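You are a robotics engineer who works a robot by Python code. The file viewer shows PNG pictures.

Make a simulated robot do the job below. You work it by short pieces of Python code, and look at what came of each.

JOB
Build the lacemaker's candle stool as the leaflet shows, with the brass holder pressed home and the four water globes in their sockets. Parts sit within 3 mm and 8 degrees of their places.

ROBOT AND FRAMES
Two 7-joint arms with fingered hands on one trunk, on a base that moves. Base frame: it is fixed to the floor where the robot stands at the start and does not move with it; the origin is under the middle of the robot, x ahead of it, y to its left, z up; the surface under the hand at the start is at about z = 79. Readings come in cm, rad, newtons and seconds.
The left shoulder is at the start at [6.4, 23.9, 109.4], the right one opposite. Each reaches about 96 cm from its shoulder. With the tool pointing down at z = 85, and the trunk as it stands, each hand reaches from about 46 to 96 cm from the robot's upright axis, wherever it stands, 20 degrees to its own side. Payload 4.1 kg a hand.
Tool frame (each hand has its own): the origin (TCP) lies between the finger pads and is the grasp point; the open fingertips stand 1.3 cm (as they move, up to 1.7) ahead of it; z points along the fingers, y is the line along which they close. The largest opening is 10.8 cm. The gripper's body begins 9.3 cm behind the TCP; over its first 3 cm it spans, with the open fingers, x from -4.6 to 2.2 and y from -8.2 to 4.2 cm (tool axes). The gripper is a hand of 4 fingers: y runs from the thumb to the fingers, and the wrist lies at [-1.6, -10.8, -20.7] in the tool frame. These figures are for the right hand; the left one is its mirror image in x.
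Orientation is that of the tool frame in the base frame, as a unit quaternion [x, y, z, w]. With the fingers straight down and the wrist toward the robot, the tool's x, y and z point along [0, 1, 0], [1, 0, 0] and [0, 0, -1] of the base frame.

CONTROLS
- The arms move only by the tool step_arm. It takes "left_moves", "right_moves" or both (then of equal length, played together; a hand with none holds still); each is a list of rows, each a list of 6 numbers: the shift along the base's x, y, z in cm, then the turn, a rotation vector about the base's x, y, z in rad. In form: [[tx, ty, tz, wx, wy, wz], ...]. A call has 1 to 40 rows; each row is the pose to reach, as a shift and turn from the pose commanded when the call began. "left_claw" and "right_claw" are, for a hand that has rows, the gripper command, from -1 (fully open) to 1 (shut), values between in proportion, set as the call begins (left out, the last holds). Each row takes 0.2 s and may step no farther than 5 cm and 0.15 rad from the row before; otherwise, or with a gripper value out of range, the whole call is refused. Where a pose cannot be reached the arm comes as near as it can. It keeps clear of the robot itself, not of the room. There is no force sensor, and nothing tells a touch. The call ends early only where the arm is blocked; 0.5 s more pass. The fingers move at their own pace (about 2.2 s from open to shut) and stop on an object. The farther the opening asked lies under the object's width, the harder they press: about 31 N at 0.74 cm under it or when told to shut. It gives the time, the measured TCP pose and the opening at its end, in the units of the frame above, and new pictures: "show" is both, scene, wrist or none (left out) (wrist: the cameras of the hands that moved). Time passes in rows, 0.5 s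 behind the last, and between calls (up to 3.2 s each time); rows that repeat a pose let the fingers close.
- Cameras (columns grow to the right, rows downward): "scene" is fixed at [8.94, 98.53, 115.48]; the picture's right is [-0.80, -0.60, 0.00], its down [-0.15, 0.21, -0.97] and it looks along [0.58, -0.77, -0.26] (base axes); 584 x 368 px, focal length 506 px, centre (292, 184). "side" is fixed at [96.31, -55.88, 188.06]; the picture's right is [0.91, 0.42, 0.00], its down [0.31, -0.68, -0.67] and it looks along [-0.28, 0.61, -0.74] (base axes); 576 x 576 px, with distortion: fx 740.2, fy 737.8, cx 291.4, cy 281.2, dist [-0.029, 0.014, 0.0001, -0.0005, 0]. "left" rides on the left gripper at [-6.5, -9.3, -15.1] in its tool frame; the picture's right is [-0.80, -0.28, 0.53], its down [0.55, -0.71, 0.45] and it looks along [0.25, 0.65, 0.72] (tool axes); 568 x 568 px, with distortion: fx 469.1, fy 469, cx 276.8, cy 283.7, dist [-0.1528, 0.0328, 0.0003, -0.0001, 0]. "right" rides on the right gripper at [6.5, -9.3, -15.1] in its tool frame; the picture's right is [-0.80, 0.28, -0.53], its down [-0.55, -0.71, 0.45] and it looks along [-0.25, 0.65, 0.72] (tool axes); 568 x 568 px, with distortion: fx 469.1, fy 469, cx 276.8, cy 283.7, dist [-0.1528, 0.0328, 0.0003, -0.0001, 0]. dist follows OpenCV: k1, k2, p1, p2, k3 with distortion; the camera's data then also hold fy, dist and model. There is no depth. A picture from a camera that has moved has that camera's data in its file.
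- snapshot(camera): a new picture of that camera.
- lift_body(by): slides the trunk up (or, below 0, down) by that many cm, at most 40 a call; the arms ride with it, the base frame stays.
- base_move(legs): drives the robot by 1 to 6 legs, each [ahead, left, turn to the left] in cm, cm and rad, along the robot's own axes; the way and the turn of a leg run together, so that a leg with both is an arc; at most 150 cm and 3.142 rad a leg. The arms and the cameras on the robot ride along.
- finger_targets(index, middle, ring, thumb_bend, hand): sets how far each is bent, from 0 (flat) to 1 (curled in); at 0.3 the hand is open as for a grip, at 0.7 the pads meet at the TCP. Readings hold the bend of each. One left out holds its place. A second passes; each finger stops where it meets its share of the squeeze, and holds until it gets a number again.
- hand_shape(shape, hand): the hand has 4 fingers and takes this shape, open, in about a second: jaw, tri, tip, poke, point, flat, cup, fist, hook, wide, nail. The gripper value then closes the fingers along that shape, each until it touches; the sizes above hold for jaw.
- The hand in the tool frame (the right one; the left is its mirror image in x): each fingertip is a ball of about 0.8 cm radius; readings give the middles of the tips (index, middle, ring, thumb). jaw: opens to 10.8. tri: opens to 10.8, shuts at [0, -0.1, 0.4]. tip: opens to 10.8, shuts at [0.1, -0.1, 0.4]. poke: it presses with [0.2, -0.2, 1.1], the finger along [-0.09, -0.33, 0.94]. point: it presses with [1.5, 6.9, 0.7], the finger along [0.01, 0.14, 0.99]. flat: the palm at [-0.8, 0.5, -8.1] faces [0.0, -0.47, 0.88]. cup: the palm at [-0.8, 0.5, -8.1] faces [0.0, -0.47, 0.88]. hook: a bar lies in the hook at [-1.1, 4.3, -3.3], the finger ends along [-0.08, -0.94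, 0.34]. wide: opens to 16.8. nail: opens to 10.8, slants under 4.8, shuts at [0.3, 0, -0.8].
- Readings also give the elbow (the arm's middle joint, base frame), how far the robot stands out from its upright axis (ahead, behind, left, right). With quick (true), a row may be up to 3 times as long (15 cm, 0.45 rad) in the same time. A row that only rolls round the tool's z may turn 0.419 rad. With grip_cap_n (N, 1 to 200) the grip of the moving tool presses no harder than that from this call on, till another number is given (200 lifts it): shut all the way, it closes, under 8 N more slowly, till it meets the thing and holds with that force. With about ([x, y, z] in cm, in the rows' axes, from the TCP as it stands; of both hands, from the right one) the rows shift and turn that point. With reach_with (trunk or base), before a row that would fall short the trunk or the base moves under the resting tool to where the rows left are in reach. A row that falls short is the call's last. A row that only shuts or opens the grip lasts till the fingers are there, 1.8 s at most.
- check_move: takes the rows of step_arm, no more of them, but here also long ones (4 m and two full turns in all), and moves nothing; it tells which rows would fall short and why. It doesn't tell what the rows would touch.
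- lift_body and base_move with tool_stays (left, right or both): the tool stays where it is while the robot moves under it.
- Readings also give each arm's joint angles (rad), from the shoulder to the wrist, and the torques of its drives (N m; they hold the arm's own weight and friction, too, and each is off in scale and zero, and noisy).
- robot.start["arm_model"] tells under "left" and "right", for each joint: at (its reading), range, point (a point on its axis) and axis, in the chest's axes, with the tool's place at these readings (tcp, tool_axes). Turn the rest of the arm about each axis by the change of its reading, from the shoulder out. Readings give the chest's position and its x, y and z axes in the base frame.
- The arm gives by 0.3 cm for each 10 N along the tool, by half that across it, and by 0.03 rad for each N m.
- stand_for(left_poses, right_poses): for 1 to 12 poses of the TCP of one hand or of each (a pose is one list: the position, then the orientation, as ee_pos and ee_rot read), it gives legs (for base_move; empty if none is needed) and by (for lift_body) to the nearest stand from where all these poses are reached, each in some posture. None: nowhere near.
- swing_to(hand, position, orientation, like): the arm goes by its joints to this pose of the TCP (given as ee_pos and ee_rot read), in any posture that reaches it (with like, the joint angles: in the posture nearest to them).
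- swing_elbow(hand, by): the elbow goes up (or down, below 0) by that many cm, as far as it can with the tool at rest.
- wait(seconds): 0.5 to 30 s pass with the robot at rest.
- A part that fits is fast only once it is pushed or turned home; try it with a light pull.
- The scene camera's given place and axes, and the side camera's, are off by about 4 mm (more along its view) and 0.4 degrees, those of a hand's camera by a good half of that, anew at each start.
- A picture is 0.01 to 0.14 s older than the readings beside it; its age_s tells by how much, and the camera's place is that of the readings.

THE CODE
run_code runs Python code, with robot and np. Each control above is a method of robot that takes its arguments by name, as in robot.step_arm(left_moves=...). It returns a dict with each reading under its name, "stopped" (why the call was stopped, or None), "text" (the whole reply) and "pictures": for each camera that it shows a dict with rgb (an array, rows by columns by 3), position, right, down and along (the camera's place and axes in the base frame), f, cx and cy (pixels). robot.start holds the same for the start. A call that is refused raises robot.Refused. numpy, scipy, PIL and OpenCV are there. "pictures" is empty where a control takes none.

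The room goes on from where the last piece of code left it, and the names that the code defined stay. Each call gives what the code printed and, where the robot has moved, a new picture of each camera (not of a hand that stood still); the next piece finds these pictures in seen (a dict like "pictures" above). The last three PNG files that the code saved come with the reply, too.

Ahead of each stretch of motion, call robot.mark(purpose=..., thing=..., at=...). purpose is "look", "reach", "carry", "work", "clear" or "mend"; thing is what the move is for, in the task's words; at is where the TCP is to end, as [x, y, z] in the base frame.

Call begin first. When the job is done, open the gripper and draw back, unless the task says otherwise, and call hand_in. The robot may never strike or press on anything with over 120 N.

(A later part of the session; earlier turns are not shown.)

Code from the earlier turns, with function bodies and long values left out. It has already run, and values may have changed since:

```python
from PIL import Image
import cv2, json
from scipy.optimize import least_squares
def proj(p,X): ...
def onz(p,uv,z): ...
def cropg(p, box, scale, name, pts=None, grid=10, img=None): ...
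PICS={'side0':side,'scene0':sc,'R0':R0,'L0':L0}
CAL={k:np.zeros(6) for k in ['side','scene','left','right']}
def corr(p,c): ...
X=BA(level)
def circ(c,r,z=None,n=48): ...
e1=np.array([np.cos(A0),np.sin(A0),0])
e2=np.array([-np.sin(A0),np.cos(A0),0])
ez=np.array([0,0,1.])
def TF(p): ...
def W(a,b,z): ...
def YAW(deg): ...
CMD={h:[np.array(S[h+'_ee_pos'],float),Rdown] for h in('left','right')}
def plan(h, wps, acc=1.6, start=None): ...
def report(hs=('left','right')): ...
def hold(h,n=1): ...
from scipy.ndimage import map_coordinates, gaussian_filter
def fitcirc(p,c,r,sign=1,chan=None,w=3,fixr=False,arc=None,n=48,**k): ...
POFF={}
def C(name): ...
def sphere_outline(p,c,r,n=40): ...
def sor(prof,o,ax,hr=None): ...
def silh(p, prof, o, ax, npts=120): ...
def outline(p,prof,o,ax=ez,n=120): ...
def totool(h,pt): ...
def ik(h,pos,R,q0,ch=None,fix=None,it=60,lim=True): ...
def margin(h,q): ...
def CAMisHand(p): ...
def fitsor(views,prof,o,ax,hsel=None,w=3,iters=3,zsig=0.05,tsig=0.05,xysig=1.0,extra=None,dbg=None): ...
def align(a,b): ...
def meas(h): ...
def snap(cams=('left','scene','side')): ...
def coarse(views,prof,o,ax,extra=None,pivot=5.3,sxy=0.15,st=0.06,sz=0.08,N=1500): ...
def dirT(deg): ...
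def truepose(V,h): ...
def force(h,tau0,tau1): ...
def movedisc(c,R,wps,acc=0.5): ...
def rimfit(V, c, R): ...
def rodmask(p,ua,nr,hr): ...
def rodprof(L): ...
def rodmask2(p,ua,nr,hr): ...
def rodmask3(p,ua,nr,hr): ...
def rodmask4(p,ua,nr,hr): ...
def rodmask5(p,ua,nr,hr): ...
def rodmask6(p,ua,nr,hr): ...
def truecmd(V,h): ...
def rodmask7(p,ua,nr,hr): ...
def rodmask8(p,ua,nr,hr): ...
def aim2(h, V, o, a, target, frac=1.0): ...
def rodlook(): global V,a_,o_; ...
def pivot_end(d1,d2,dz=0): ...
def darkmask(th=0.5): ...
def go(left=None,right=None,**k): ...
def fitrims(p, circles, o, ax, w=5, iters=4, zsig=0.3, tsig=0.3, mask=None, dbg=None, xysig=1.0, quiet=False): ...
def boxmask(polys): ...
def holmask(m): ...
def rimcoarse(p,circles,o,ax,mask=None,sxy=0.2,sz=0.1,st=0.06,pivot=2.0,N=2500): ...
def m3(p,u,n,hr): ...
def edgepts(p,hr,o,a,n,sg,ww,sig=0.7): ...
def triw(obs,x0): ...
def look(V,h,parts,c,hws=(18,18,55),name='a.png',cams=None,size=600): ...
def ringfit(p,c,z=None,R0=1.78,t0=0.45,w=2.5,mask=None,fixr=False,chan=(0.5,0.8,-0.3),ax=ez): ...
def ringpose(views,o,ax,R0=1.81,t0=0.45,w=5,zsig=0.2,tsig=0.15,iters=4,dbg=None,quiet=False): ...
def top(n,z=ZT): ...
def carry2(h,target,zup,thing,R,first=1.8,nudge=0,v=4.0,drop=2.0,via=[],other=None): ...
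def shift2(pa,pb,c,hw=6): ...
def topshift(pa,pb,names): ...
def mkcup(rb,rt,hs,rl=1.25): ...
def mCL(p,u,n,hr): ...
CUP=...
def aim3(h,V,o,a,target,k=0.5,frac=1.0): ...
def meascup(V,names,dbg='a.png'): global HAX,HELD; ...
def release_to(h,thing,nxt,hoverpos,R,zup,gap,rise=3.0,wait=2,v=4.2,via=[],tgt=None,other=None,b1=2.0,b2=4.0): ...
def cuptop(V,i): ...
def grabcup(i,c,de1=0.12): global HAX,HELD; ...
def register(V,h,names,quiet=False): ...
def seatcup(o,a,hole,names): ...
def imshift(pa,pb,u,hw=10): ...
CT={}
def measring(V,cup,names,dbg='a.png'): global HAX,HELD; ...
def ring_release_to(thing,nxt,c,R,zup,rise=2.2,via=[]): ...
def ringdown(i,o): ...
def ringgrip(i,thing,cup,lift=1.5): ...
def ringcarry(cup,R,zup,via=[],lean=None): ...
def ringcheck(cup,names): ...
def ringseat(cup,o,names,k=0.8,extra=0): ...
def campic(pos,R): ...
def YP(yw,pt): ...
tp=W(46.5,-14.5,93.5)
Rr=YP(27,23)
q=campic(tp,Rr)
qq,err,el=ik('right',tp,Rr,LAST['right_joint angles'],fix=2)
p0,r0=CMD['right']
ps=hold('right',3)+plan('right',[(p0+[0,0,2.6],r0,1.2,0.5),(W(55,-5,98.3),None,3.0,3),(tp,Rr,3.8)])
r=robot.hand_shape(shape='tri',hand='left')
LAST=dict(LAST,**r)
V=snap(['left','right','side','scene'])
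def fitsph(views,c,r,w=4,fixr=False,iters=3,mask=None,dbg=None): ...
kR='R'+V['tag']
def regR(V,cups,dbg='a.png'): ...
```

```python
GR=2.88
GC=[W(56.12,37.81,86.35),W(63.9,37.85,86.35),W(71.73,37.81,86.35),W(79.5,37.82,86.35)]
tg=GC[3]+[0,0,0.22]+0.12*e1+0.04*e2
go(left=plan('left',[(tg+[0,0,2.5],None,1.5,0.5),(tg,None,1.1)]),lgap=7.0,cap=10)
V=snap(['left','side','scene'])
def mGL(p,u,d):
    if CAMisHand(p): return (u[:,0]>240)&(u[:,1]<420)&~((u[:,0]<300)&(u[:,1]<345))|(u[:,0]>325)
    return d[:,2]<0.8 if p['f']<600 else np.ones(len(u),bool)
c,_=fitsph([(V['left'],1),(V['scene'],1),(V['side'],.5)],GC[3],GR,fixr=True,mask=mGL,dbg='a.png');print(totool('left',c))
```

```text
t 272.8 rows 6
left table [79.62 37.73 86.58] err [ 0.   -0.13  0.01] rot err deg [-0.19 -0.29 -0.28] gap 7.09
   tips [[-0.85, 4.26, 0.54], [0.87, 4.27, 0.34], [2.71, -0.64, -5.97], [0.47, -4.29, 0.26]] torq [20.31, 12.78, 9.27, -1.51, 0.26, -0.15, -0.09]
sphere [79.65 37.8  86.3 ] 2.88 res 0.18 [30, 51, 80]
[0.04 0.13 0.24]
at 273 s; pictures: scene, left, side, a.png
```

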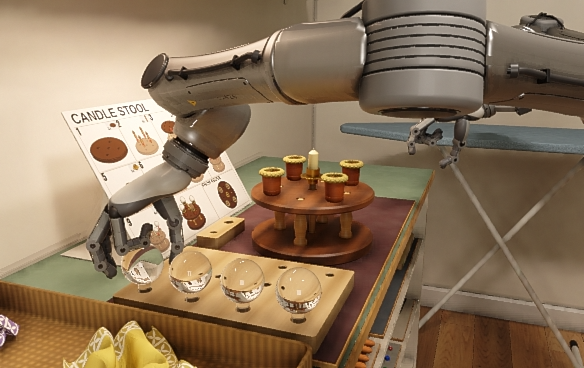

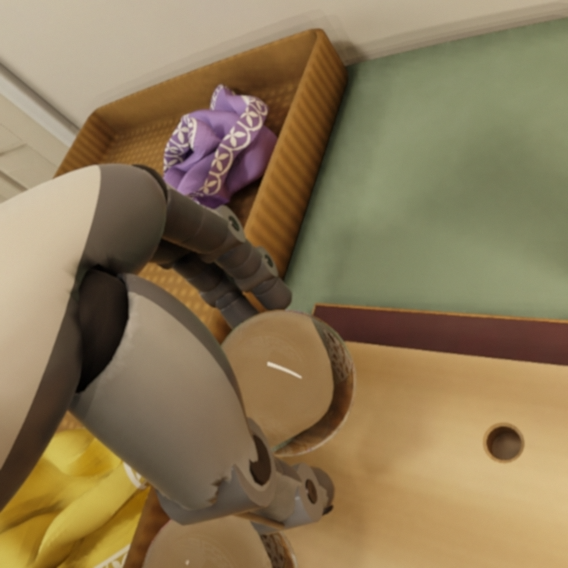

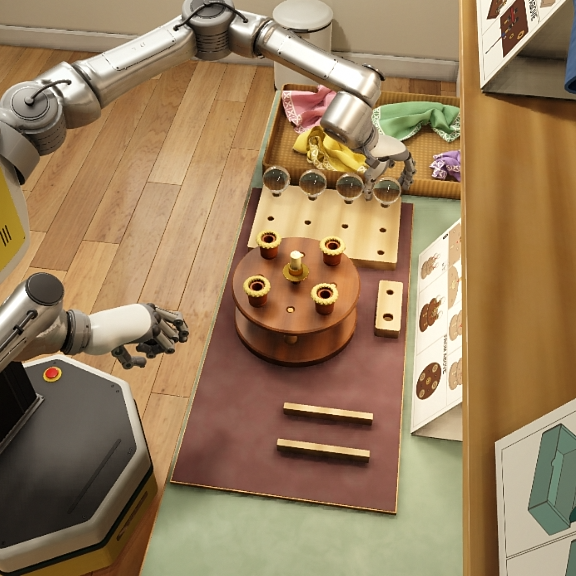

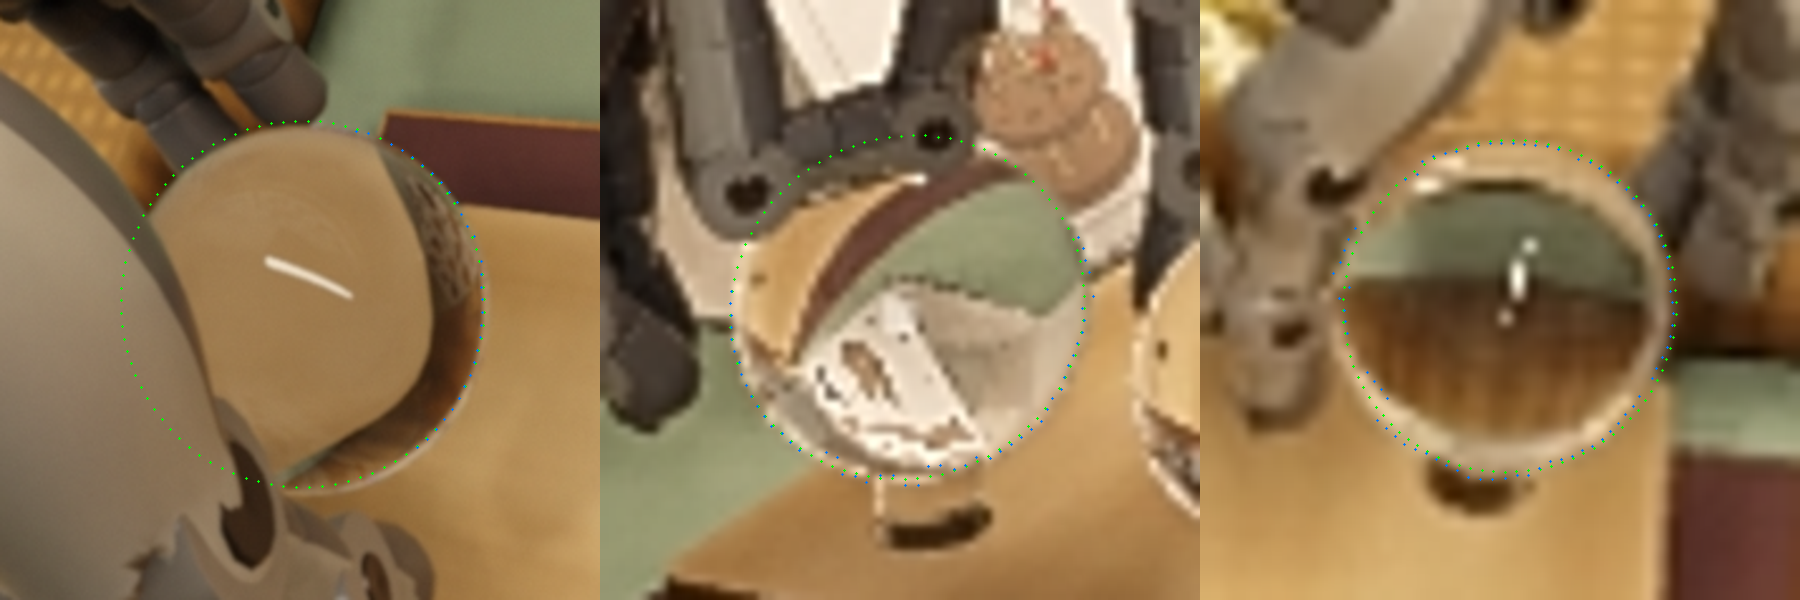

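```python
def mGL(p,u,d):
    if CAMisHand(p): return ((u[:,0]>228)&(u[:,1]<345))|((u[:,0]>283)&(u[:,1]<470))
    return (d[:,2]<0.8)&(d[:,2]>-2.7) if p['f']<600 else np.ones(len(u),bool)
c,_=fitsph([(V['left'],1),(V['scene'],.5),(V['side'],.3)],GC[3],GR,fixr=True,mask=mGL,w=5);print(totool('left',c))
Vb=V
go(left=hold('left',1),lgap=0,cap=10)
V=snap(['left','side','scene'])
c,_=fitsph([(V['left'],1),(V['scene'],.5),(V['side'],.3)],GC[3],GR,fixr=True,mask=mGL,w=5,dbg='a.png');print(totool('left',c))
print(imshift(Vb['scene'],V['scene'],proj(V['scene'],GC[3]-[0,0,0.5])[0],8),imshift(Vb['side'],V['side'],proj(V['side'],GC[3])[0],8))
```

```text
sphere [79.6  37.86 86.22] 2.88 res 0.1 [43, 53, 79]
[0.12 0.13 0.32]
t 274.1 rows 1
left table [79.63 37.75 86.57] err [ 0.01 -0.11  0.  ] rot err deg [-0.13 -0.19 -0.28] gap 5.28
   tips [[-0.95, 3.36, 0.35], [0.84, 3.38, 0.36], [2.71, -0.64, -6.18], [0.34, -3.54, 0.35]] torq [19.74, 12.34, 9.26, -1.65, 0.21, -0.28, -0.06]
sphere [79.56 37.79 86.24] 2.88 res 0.11 [43, 51, 82]
[0.07 0.04 0.3 ]
[ 0.65 -0.1 ] [-0.13  0.21]
at 274 s; pictures: scene, left, side, a.png
```

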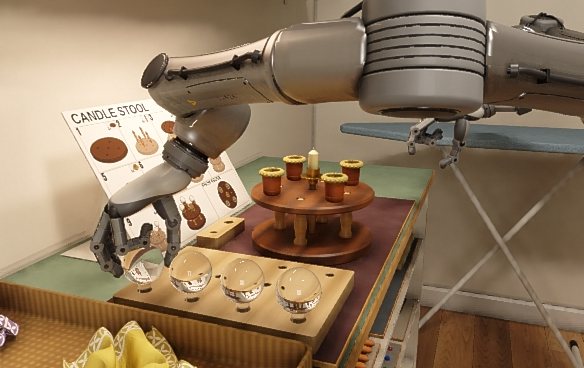

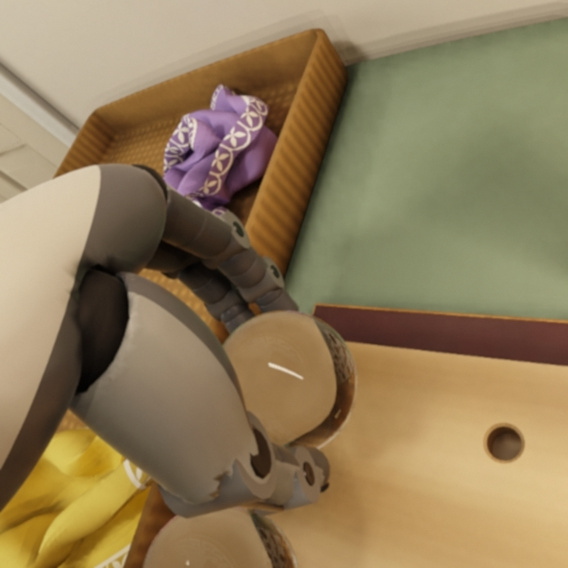

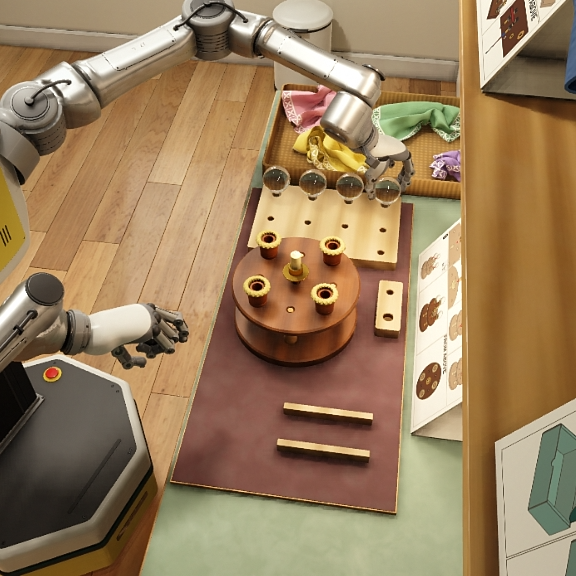

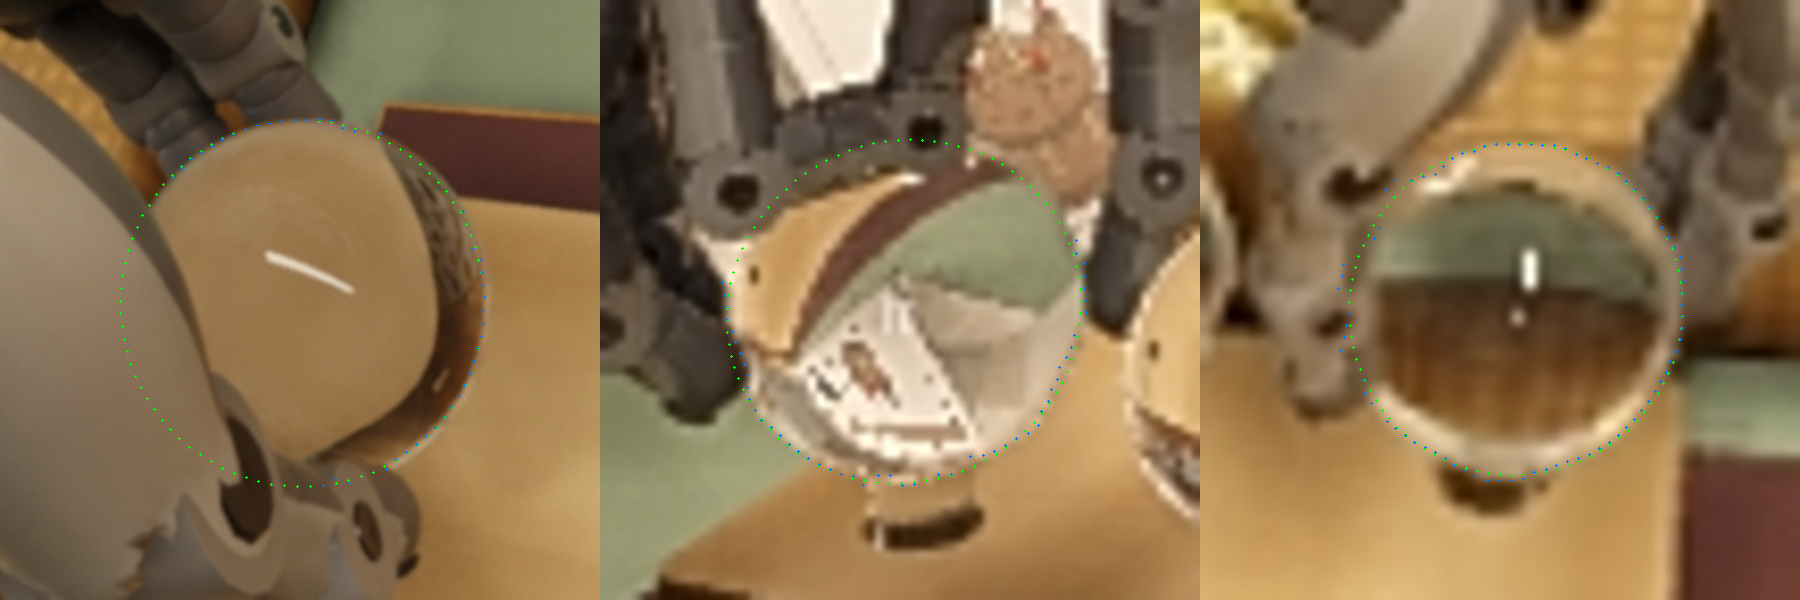

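```python
robot.mark(purpose='carry',thing='first globe',at=[float(x) for x in CT['s8']+[0,0,4]])
go(left=plan('left',[(CMD['left'][0]+[0,0,3.0]+0.03*e1+0.03*e2,None,0.8)]))
V=snap(['left','side','scene'])
c,_=fitsph([(V['left'],1),(V['scene'],.5),(V['side'],.3)],GC[3]+[0,0,2.9],GR,fixr=True,mask=mGL,w=5);print(totool('left',c))
ims=[]
for cam,hw in(('scene',38),('side',28)):
    u=proj(V[cam],c-[0,0,2.2])[0].astype(int)
    ims.append(cv2.resize(cropg(V[cam],(u[0]-hw,u[1]-hw,u[0]+hw,u[1]+hw),440/hw,None,proj(V[cam],[c-[0,0,d] for d in np.arange(0,7.1,0.5)])),(880,880)))
Image.fromarray(np.hstack(ims)).save('a.png')
```

```text
t 275.5 rows 4
left table [79.55 37.74 89.61] err [-0.1  -0.15  0.04] rot err deg [-0.22 -0.13 -0.28] gap 5.16
   tips [[-0.91, 3.23, 0.45], [0.95, 3.25, 0.4], [2.7, -0.54, -7.07], [0.34, -3.54, 0.35]] torq [20.99, 12.27, 9.84, -1.55, 0.19, -0.26, -0.01]
sphere [79.56 37.7  89.45] 2.88 res 0.12 [55, 49, 83]
[-0.07 -0.13  0.12]
at 276 s; pictures: scene, left, side, a.png
```

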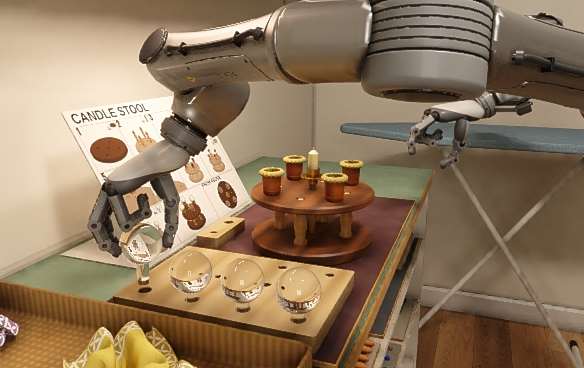

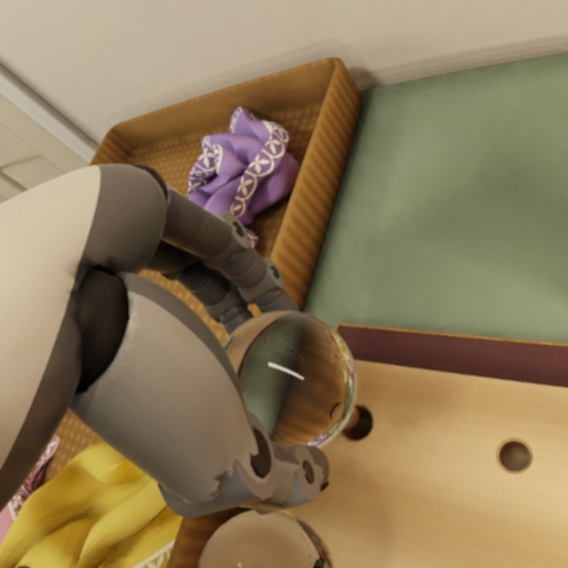

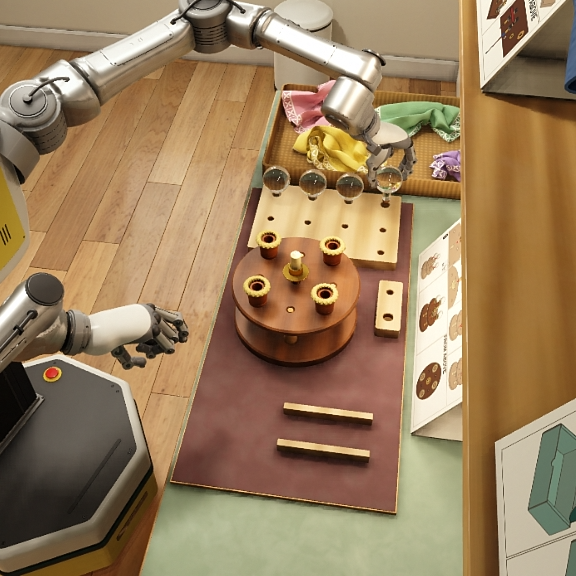

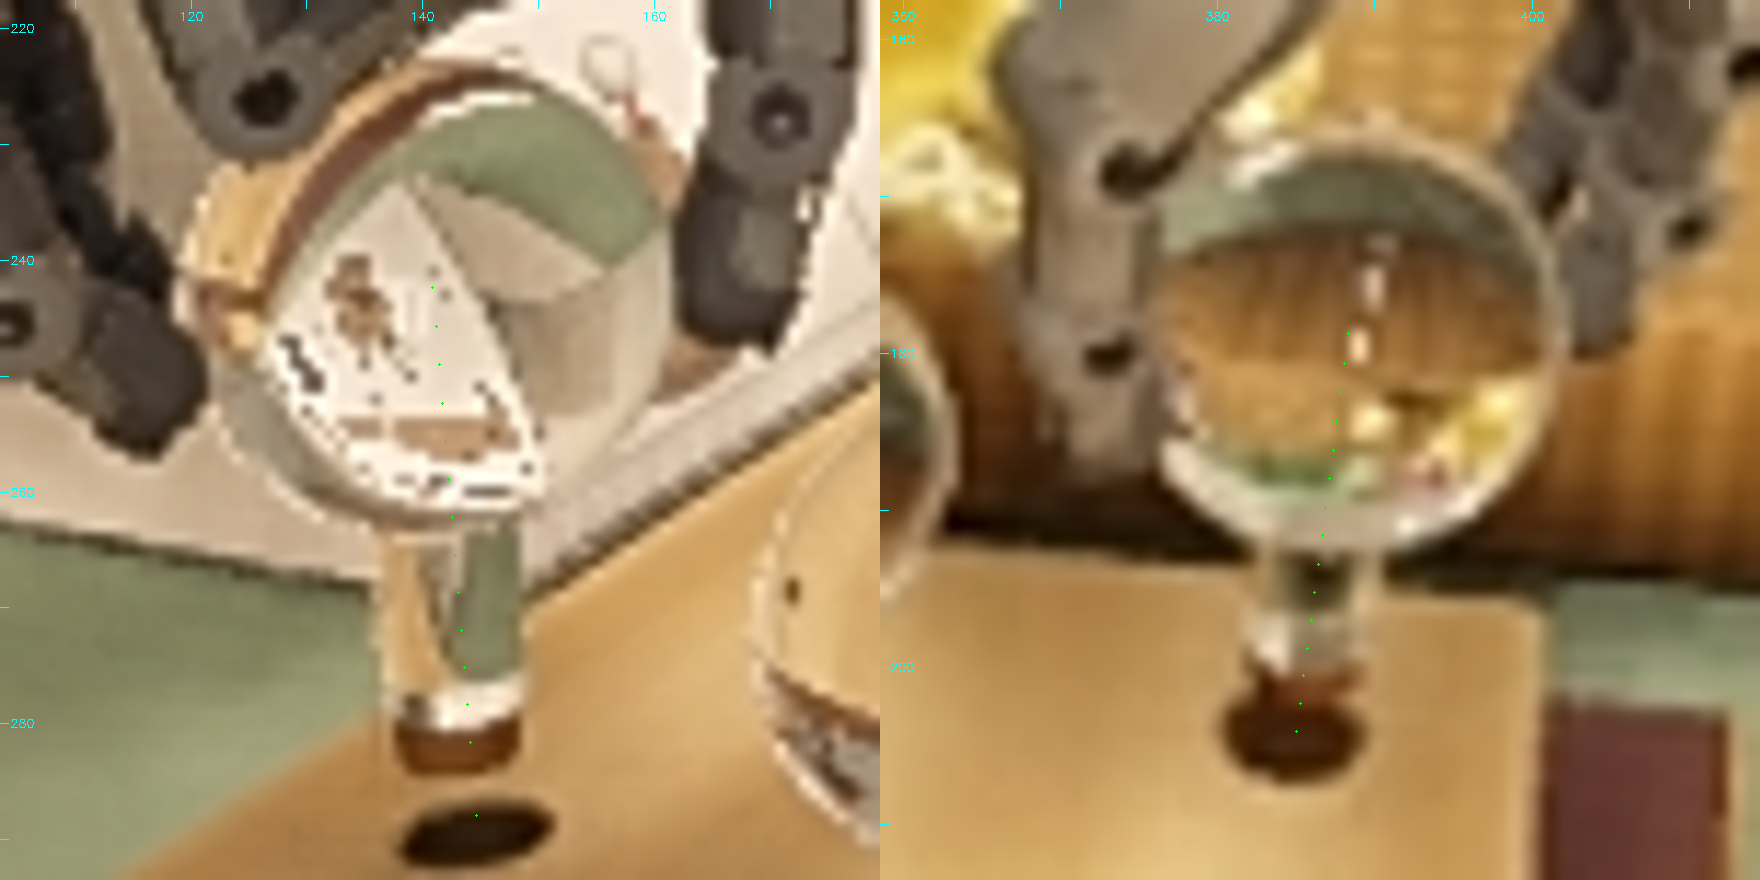

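```python
GL=6.1
HG=np.array([-0.03,-0.08,0.2])
pL,RL=meas('left');AG=RL.inv().apply(ez-0.02*e2);AG/=np.linalg.norm(AG)
def globecarry(cup,yaw,via=[],zup=102.8,hover=95.65):
    p0,r0=CMD['left'];R=YAW(yaw);R=align(R.apply(AG),ez)*R
    tp=np.array([*CT[cup][:2],hover+GL])-R.apply(HG)+0.08*e1+0.08*e2
    d=(tp-p0)*[1,1,0];d/=np.linalg.norm(d)
    ps=plan('left',[(np.array([p0[0],p0[1],96.5]),r0,3.0,2),(np.array([p0[0],p0[1],zup])+4*d,r0,3.4,4)]+via+[(np.array([tp[0],tp[1],zup]),R,3.4,0.8),(tp,R,1.2)],acc=1.3)
    go(left=ps)
globecarry('s8',15,via=[(W(74,12,102.8),YAW(22),3.4,5)])
def globeviews(cup,names):
    V=snap(['left','right','side','scene']);register(V,'left',names);regR(V,['s0','s2','s6','s8'],dbg=None);pL,RL=truecmd(V,'left')
    return V,pL+RL.apply(HG),RL.apply(AG)
V,c,a=globeviews('s8',['s7','s5'])
GLO=[(0,0.66),(0.08,0.72),(0.5,0.72),(0.52,0.8),(3.35,0.8)]
def showneck(V,c,a,cup,name='a.png',dots=True):
    ims=[]
    for cam,hw in(('scene',22),('side',22),('right',42)):
        u=proj(V[cam],c-GL*a+1.0*ez)[0].astype(int)
        pts=np.vstack([outline(V[cam],GLO,c-GL*a,a,40),sphere_outline(V[cam],c,GR,60) if sphere_outline(V[cam],c,GR).shape[1]==2 else proj(V[cam],sphere_outline(V[cam],c,GR,60)),proj(V[cam],circ(CT[cup],0.87,n=16))])
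        ims.append(cv2.resize(cropg(V[cam],(u[0]-hw,u[1]-hw,u[0]+hw,u[1]+hw),300/hw,None,pts if dots else None,grid=5 if hw<30 else 10),(600,600)))
    Image.fromarray(np.hstack(ims)).save(name)
showneck(V,c,a,'s8');showneck(V,c,a,'s8','b.png',False)
```

```text
t 279.6 rows 18
left table [ 70.63   0.05 102.03] err [-0.17 -0.23  0.08] rot err deg [-0.06 -0.33 -0.01] gap 5.06
   tips [[-1.01, 3.31, 0.43], [0.91, 3.35, 0.49], [2.7, -0.54, -7.07], [0.34, -3.54, 0.35]] torq [26.0, 7.16, 10.2, -2.25, 0.19, -0.12, -0.06]
  s7 [-0.22 -0.15] 0.76 0.08;  s5 [-0.13  0.11] 1.1 0.18;registered on ['s7'] [-0.11 -0.11  0.09] [-0.09  0.07 -0.02] res 0.6
right cam [ 0.02 -0.01 -0.28] [0.09 0.03 0.08] 0.32
left true-cmd [-0.08 -0.16 -0.05] [-0.1  -0.18 -0.25] read-cmd [-0.26 -0.26 -0.11]
at 280 s; pictures: scene, left, side, a.png, b.png
```

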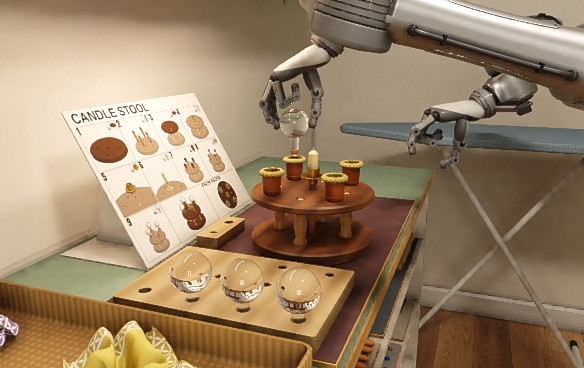

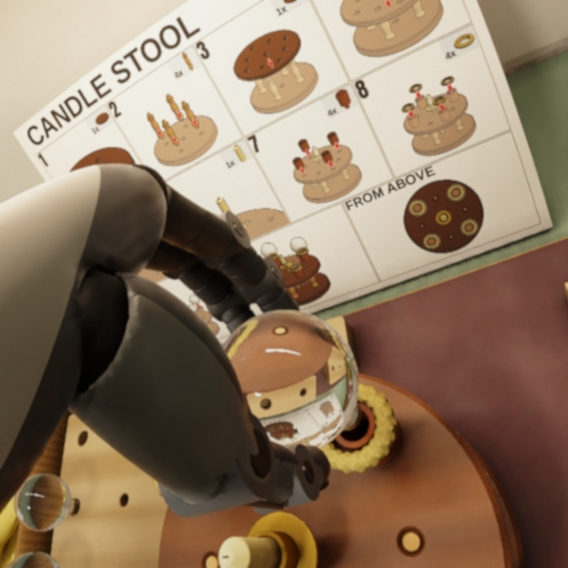

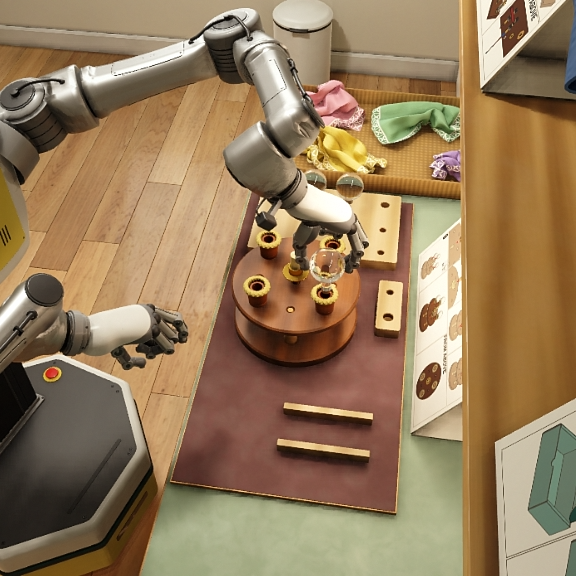

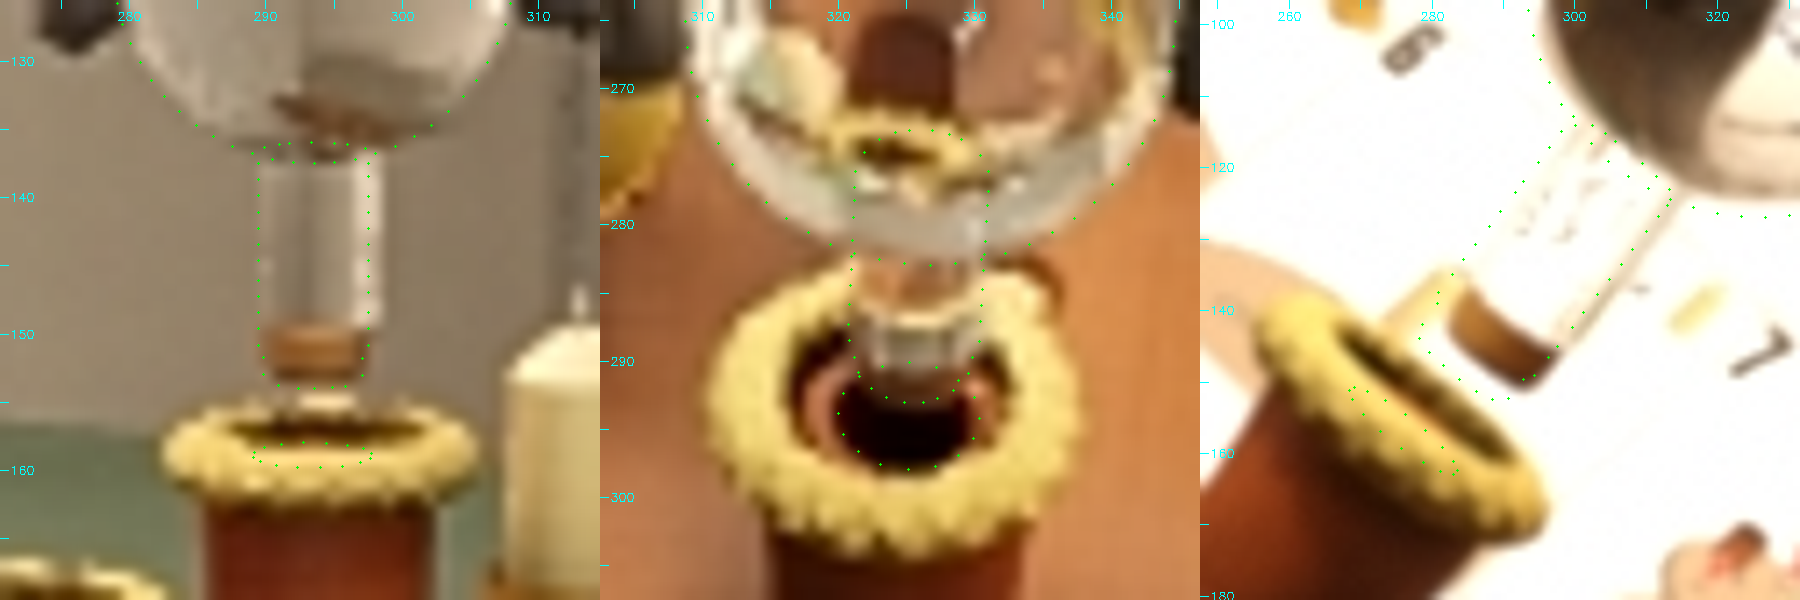

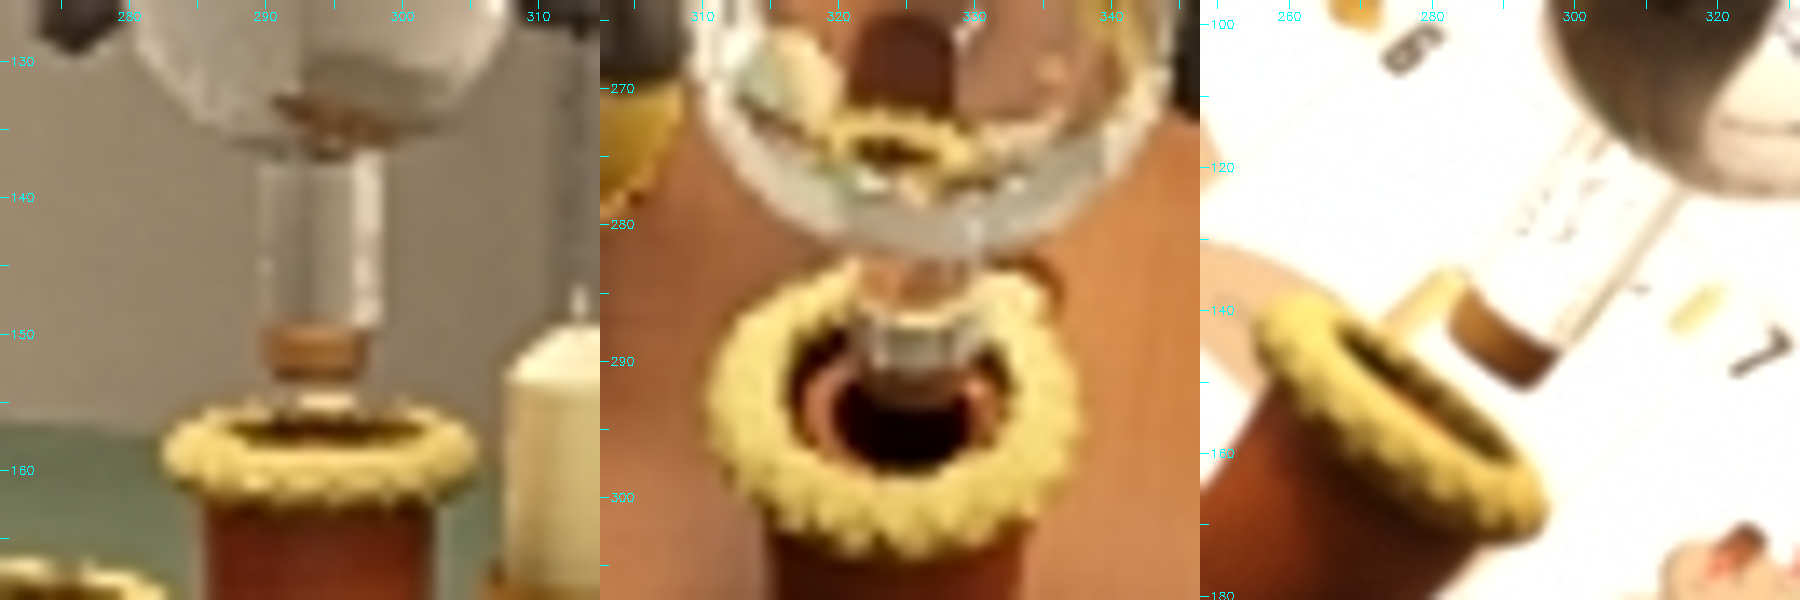

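```python
def updCT(V,names):
    for n in names:
        s=fitcirc(V['side'],CT[n],0.83,sign=1,w=1.5,fixr=True,arc=(150,390))
        o_,a_=fitsor([(V['scene'],lambda p,u,n_,hr:(hr[:,0]>0.6)&(hr[:,0]<3.1),1),(V['side'],lambda p,u,n_,hr:(hr[:,0]>0.2)&(hr[:,0]<2.2),1)],CUP[3:8],CT[n]-4.05*ez,ez,w=2,zsig=0.01,tsig=0.003)
        print('  ',n,'old',TF(CT[n]),'bore',TF(s[0]),round(s[2],2))
        c=0.5*s[0]+0.5*o_;c[2]=CT[n][2];CT[n]=c
ks=[k for k in PICS if k.startswith('side')];print(ks[-6:])
tagfree=kR[1:];Vf={'side':C('side'+tagfree),'scene':C('scene'+tagfree)}
updCT(Vf,['s0','s2','s6','s8']);print({k:TF(v) for k,v in CT.items()})
regR(V,['s0','s2','s6','s8'],dbg=None)
def mGS(p,u,d):
    if p is V['left']: return mGL(p,u,d)
    if p is V['right'] or p['f']<600: return (d[:,2]<0)&(d[:,2]>-2.7)
    return d[:,2]<0.5
def measglobe(V,c,a,cup,dbg='a.png'):
    global HG,AG
    def mGS(p,u,d):
        if p is V['left']: return mGL(p,u,d)
        if p is V['right'] or p['f']<600: return (d[:,2]<0)&(d[:,2]>-2.65)
        return d[:,2]<0.5
    c,_=fitsph([(V['right'],1),(V['scene'],1),(V['side'],1),(V['left'],.6)],c,GR,fixr=True,mask=mGS,w=6)
    CK=[(0,0.64),(0.06,0.7),(0.55,0.72)]
    mk=lambda p,u,n_,hr:(hr[:,0]<0.45)
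    views=[(V['right'],mk,1),(V['scene'],mk,1),(V['side'],mk,.5)]
    t0,_=coarse(views,CK,c-GL*a,a,pivot=0,sxy=0.15,st=0.001,sz=0.06,N=600)
    t,_=fitsor(views,CK,t0,a,w=2,zsig=0.1,tsig=0.005,dbg=dbg)
    a=(c-t)/np.linalg.norm(c-t);pL,RL=truepose(V,'left');HG=RL.inv().apply(c-pL);AG=RL.inv().apply(a)
    print('tip',TF(t),'len',np.linalg.norm(c-t).round(2),'tilt',np.degrees(TF(a)[:2]),'cup',TF(CT[cup]),'in tool',HG,AG)
    return c,t,a
c,t,a=measglobe(V,c,a,'s8')
```

```text
['side126', 'side127', 'side128', 'side129', 'side130', 'side131']
fit: origin [58.98 11.63 90.44] shift [-0.02 -0.12  0.  ] tilt deg [-0.01 -0.  ] med res 0.1 n [52, 66]
   s0 old [59.   11.75 94.49] bore [58.98 11.62 94.49] 0.07
fit: origin [70.61 11.64 90.44] shift [ 0.  -0.1 -0. ] tilt deg [0.01 0.  ] med res 0.1 n [53, 68]
   s2 old [70.6  11.74 94.49] bore [70.62 11.62 94.49] 0.04
fit: origin [58.98  0.07 90.44] shift [-0.01 -0.09 -0.  ] tilt deg [ 0. -0.] med res 0.1 n [51, 61]
   s6 old [58.99  0.16 94.49] bore [58.97  0.06 94.49] 0.07
fit: origin [70.57  0.07 90.44] shift [-0.07 -0.08  0.  ] tilt deg [-0.01 -0.  ] med res 0.1 n [50, 67]
   s8 old [70.64  0.15 94.49] bore [70.58  0.05 94.49] 0.08
{'s0': array([58.98, 11.63, 94.49]), 's2': array([70.61, 11.63, 94.49]), 's6': array([58.97,  0.06, 94.49]), 's8': array([70.58,  0.06, 94.49])}
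right cam [-0.03  0.1  -0.18] [ 0.   -0.11  0.19] 0.34
sphere [ 70.61  -0.03 101.81] 2.88 res 0.28 [32, 33, 48, 49]
fit: origin [70.77 -0.15 95.86] shift [0.02 0.02 0.11] tilt deg [-0.17  0.13] med res 0.2 n [81, 53, 43]
tip [70.77 -0.15 95.86] len 5.95 tilt [-1.52  1.1 ] cup [70.58  0.06 94.49] in tool [-0.13 -0.14  0.09] [ 0.   -0.04 -1.  ]
at 280 s; pictures: a.png
```

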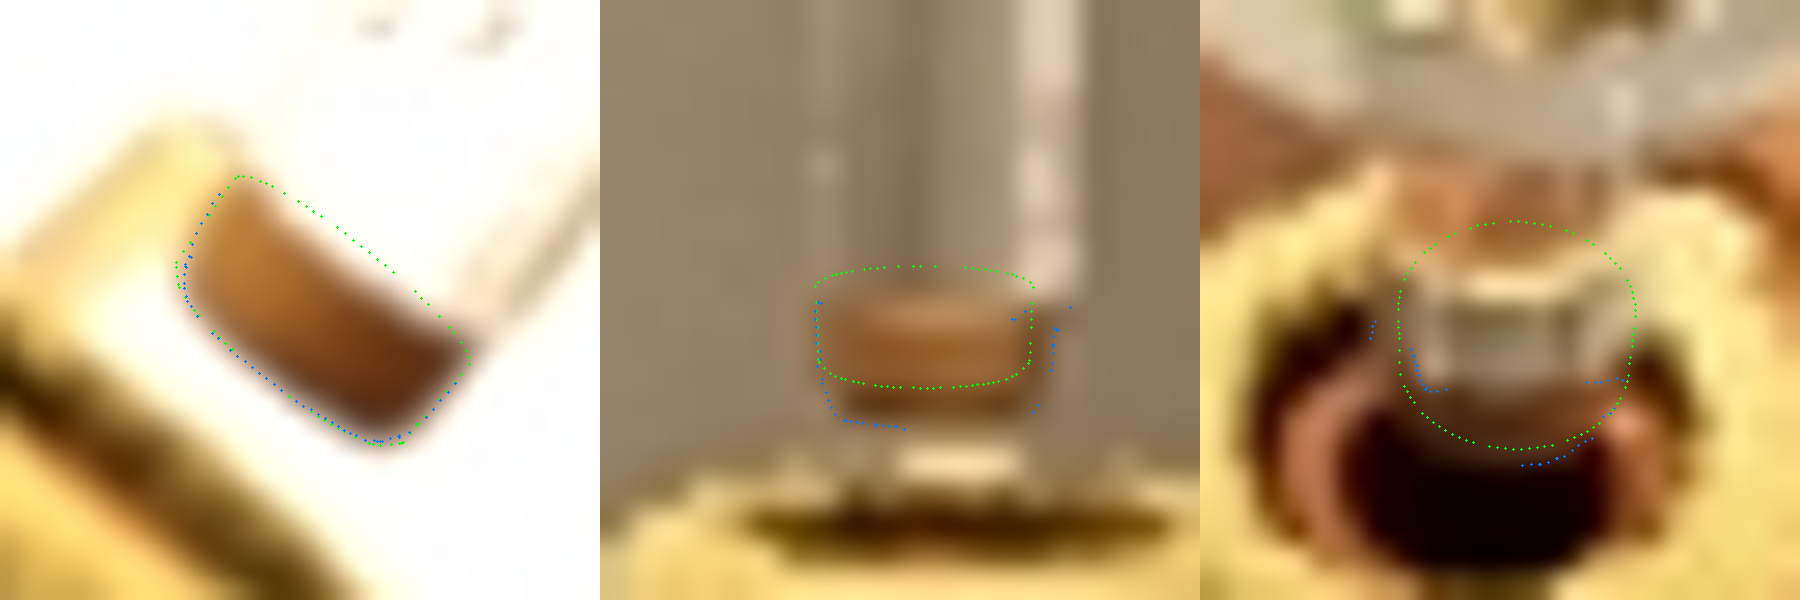

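```python
import io,contextlib
def Q(f,*a,**k):
    with contextlib.redirect_stdout(io.StringIO()): return f(*a,**k)
CT={'s0':W(59.0,11.73,94.45),'s2':W(70.6,11.72,94.45),'s6':W(58.99,0.14,94.45),'s8':W(70.6,0.14,94.45)}
CK=[(0,0.64),(0.06,0.7),(0.55,0.73)]
def measglobe(V,c,a,cup,dbg='a.png',cams=('right','scene','side'),tipvis=True,sides={}):
    global HG,AG
    def mGS(p,u,d):
        if p is V['left']: return mGL(p,u,d)
        if p is V['right'] or p['f']<600: return (d[:,2]<0)&(d[:,2]>-2.65)
        return d[:,2]<0.5
    c,_=fitsph([(V['right'],1),(V['scene'],1),(V['side'],1),(V['left'],.6)],c,GR,fixr=True,mask=mGS,w=6)
    N=[];Lt=[];Lc=[];Wt=[];Z=[];ims=[]
    for cam in cams:
        p=V[cam];v=(CT[cup]-p['position'])*[1,1,0];n=np.cross(v,ez);n/=np.linalg.norm(n)
        mcup=(lambda p,u,n_,hr:(hr[:,0]>0.6)&(hr[:,0]<(2.3 if cam=='side' else 3.0))&sides.get(cam,lambda *a:True)(p,u,n_,hr))
        oc,_=Q(fitsor,[(p,mcup,1)],CUP[3:8],CT[cup]-4.05*ez,ez,w=2.5,zsig=0.01,tsig=0.001,xysig=0.3)
        cs,_=Q(fitsph,[(p,1)],c,GR,fixr=True,mask=mGS,w=4)
        mk=lambda p,u,n_,hr:(hr[:,0]<0.5)
        t0,_=coarse([(p,mk,1)],CK,c-GL*a,a,pivot=0,sxy=0.12,st=0.001,sz=0.1,N=500)
        t,_=Q(fitsor,[(p,mk,1)],CK,t0,a,w=2,zsig=0.1,tsig=0.002,xysig=0.15)
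        N.append(TF(n)[:2]);Lt.append((t-oc)@n);Lc.append((cs-oc)@n);Wt.append({'right':1.5,'scene':1,'side':0.5}[cam]);Z.append(t[2])
        print(cam,'n',N[-1],'cup %.2f tip %.2f centre %.2f ztip %.2f zc %.2f'%((oc-CT[cup])@n,Lt[-1],Lc[-1],t[2],cs[2]))
        u=proj(p,t+[0,0,-0.3])[0].astype(int);hw=int(4.2*p['f']/np.linalg.norm(t-p['position']))
        pts=np.vstack([outline(p,CK,t,a,24),outline(p,CUP[3:8],oc,ez,50),proj(p,sphere_outline(p,cs,GR,60))])
        ims.append(cv2.resize(cropg(p,(u[0]-hw,u[1]-hw,u[0]+hw,u[1]+hw),300/hw,None,pts,grid=0),(600,600)))
    Image.fromarray(np.hstack(ims)).save(dbg)
    N=np.array([[float(x) for x in n] for n in N]);Wt=np.array(Wt)
    dt=np.linalg.lstsq(N*Wt[:,None],np.array(Lt)*Wt,rcond=None)[0];dc=np.linalg.lstsq(N*Wt[:,None],np.array(Lc)*Wt,rcond=None)[0]
    c=CT[cup]*[1,1,0]+dc[0]*e1+dc[1]*e2+[0,0,c[2]];t=CT[cup]*[1,1,0]+dt[0]*e1+dt[1]*e2+[0,0,c[2]-GL]
    a=(c-t)/np.linalg.norm(c-t);pL,RL=truepose(V,'left');HG=RL.inv().apply(c-pL);AG=RL.inv().apply(a)
    print('tip-cup',dt.round(2),'centre-cup',dc.round(2),'ztip',t[2].round(2),'tilt',np.degrees(TF(a)[:2]),'in tool',HG,AG)
    return c,t,a
regR(V,['s0','s2','s6','s8'],dbg=None)
c,t,a=measglobe(V,c,a,'s8')
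```

```text
right cam [ 0.03  0.03 -0.21] [0.04 0.06 0.06] 0.31
sphere [ 70.62  -0.03 101.79] 2.88 res 0.24 [20, 33, 48, 51]
right n [ 0.36 -0.93] cup 0.00 tip 0.29 centre 0.11 ztip 95.84 zc 101.87
scene n [-0.94 -0.35] cup 0.05 tip -0.02 centre -0.02 ztip 95.54 zc 101.74
side n [1.   0.07] cup -0.03 tip 0.27 centre 0.08 ztip 95.61 zc 101.89
tip-cup [ 0.15 -0.26] centre-cup [ 0.06 -0.09] ztip 95.69 tilt [-0.86  1.58] in tool [-0.06 -0.07  0.11] [ 0.01 -0.02 -1.  ]
at 280 s; pictures: a.png
```

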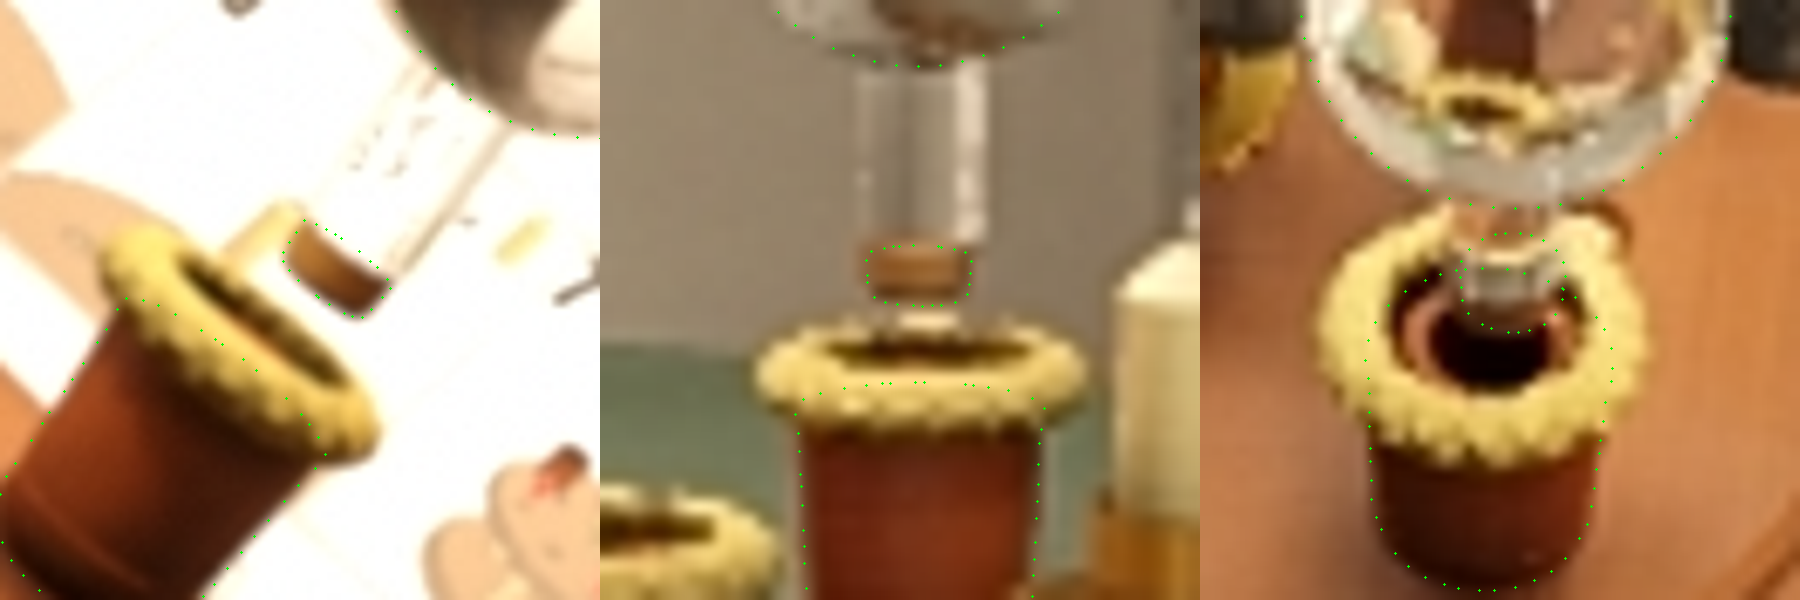

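```python
tp,Rn=aim3('left',V,t,a,np.array([*CT['s8'][:2],95.05]),k=0.65,frac=0.9)
print(TF(tp-CMD['left'][0]))
go(left=plan('left',[(tp,Rn,0.4)]),quiet=True)
V,c,a=globeviews('s8',['s7']);c,t,a=measglobe(V,c,a,'s8')
```

```text
[-0.09  0.05 -0.66]
  s7 [-0.07 -0.06] 0.76 0.1;registered on ['s7'] [-0.04 -0.03  0.03] [-0.03  0.03 -0.01] res 0.2
right cam [ 0.04  0.03 -0.21] [0.05 0.07 0.06] 0.3
left true-cmd [-0.03 -0.14  0.13] [ 0.05 -0.06 -0.17] read-cmd [-0.09 -0.18  0.11]
sphere [ 70.62   0.11 101.19] 2.88 res 0.3 [34, 33, 46, 51]
right n [ 0.36 -0.93] cup 0.00 tip -0.22 centre -0.01 ztip 94.97 zc 101.12
scene n [-0.94 -0.35] cup 0.05 tip -0.05 centre -0.02 ztip 94.76 zc 101.06
side n [1.   0.07] cup -0.03 tip 0.05 centre 0.03 ztip 95.48 zc 101.22
tip-cup [-0.02  0.23] centre-cup [0.02 0.01] ztip 95.09 tilt [ 0.36 -2.05] in tool [-0.03 -0.06  0.24] [-0.03 -0.03 -1.  ]
at 281 s; pictures: scene, left, side, a.png
```

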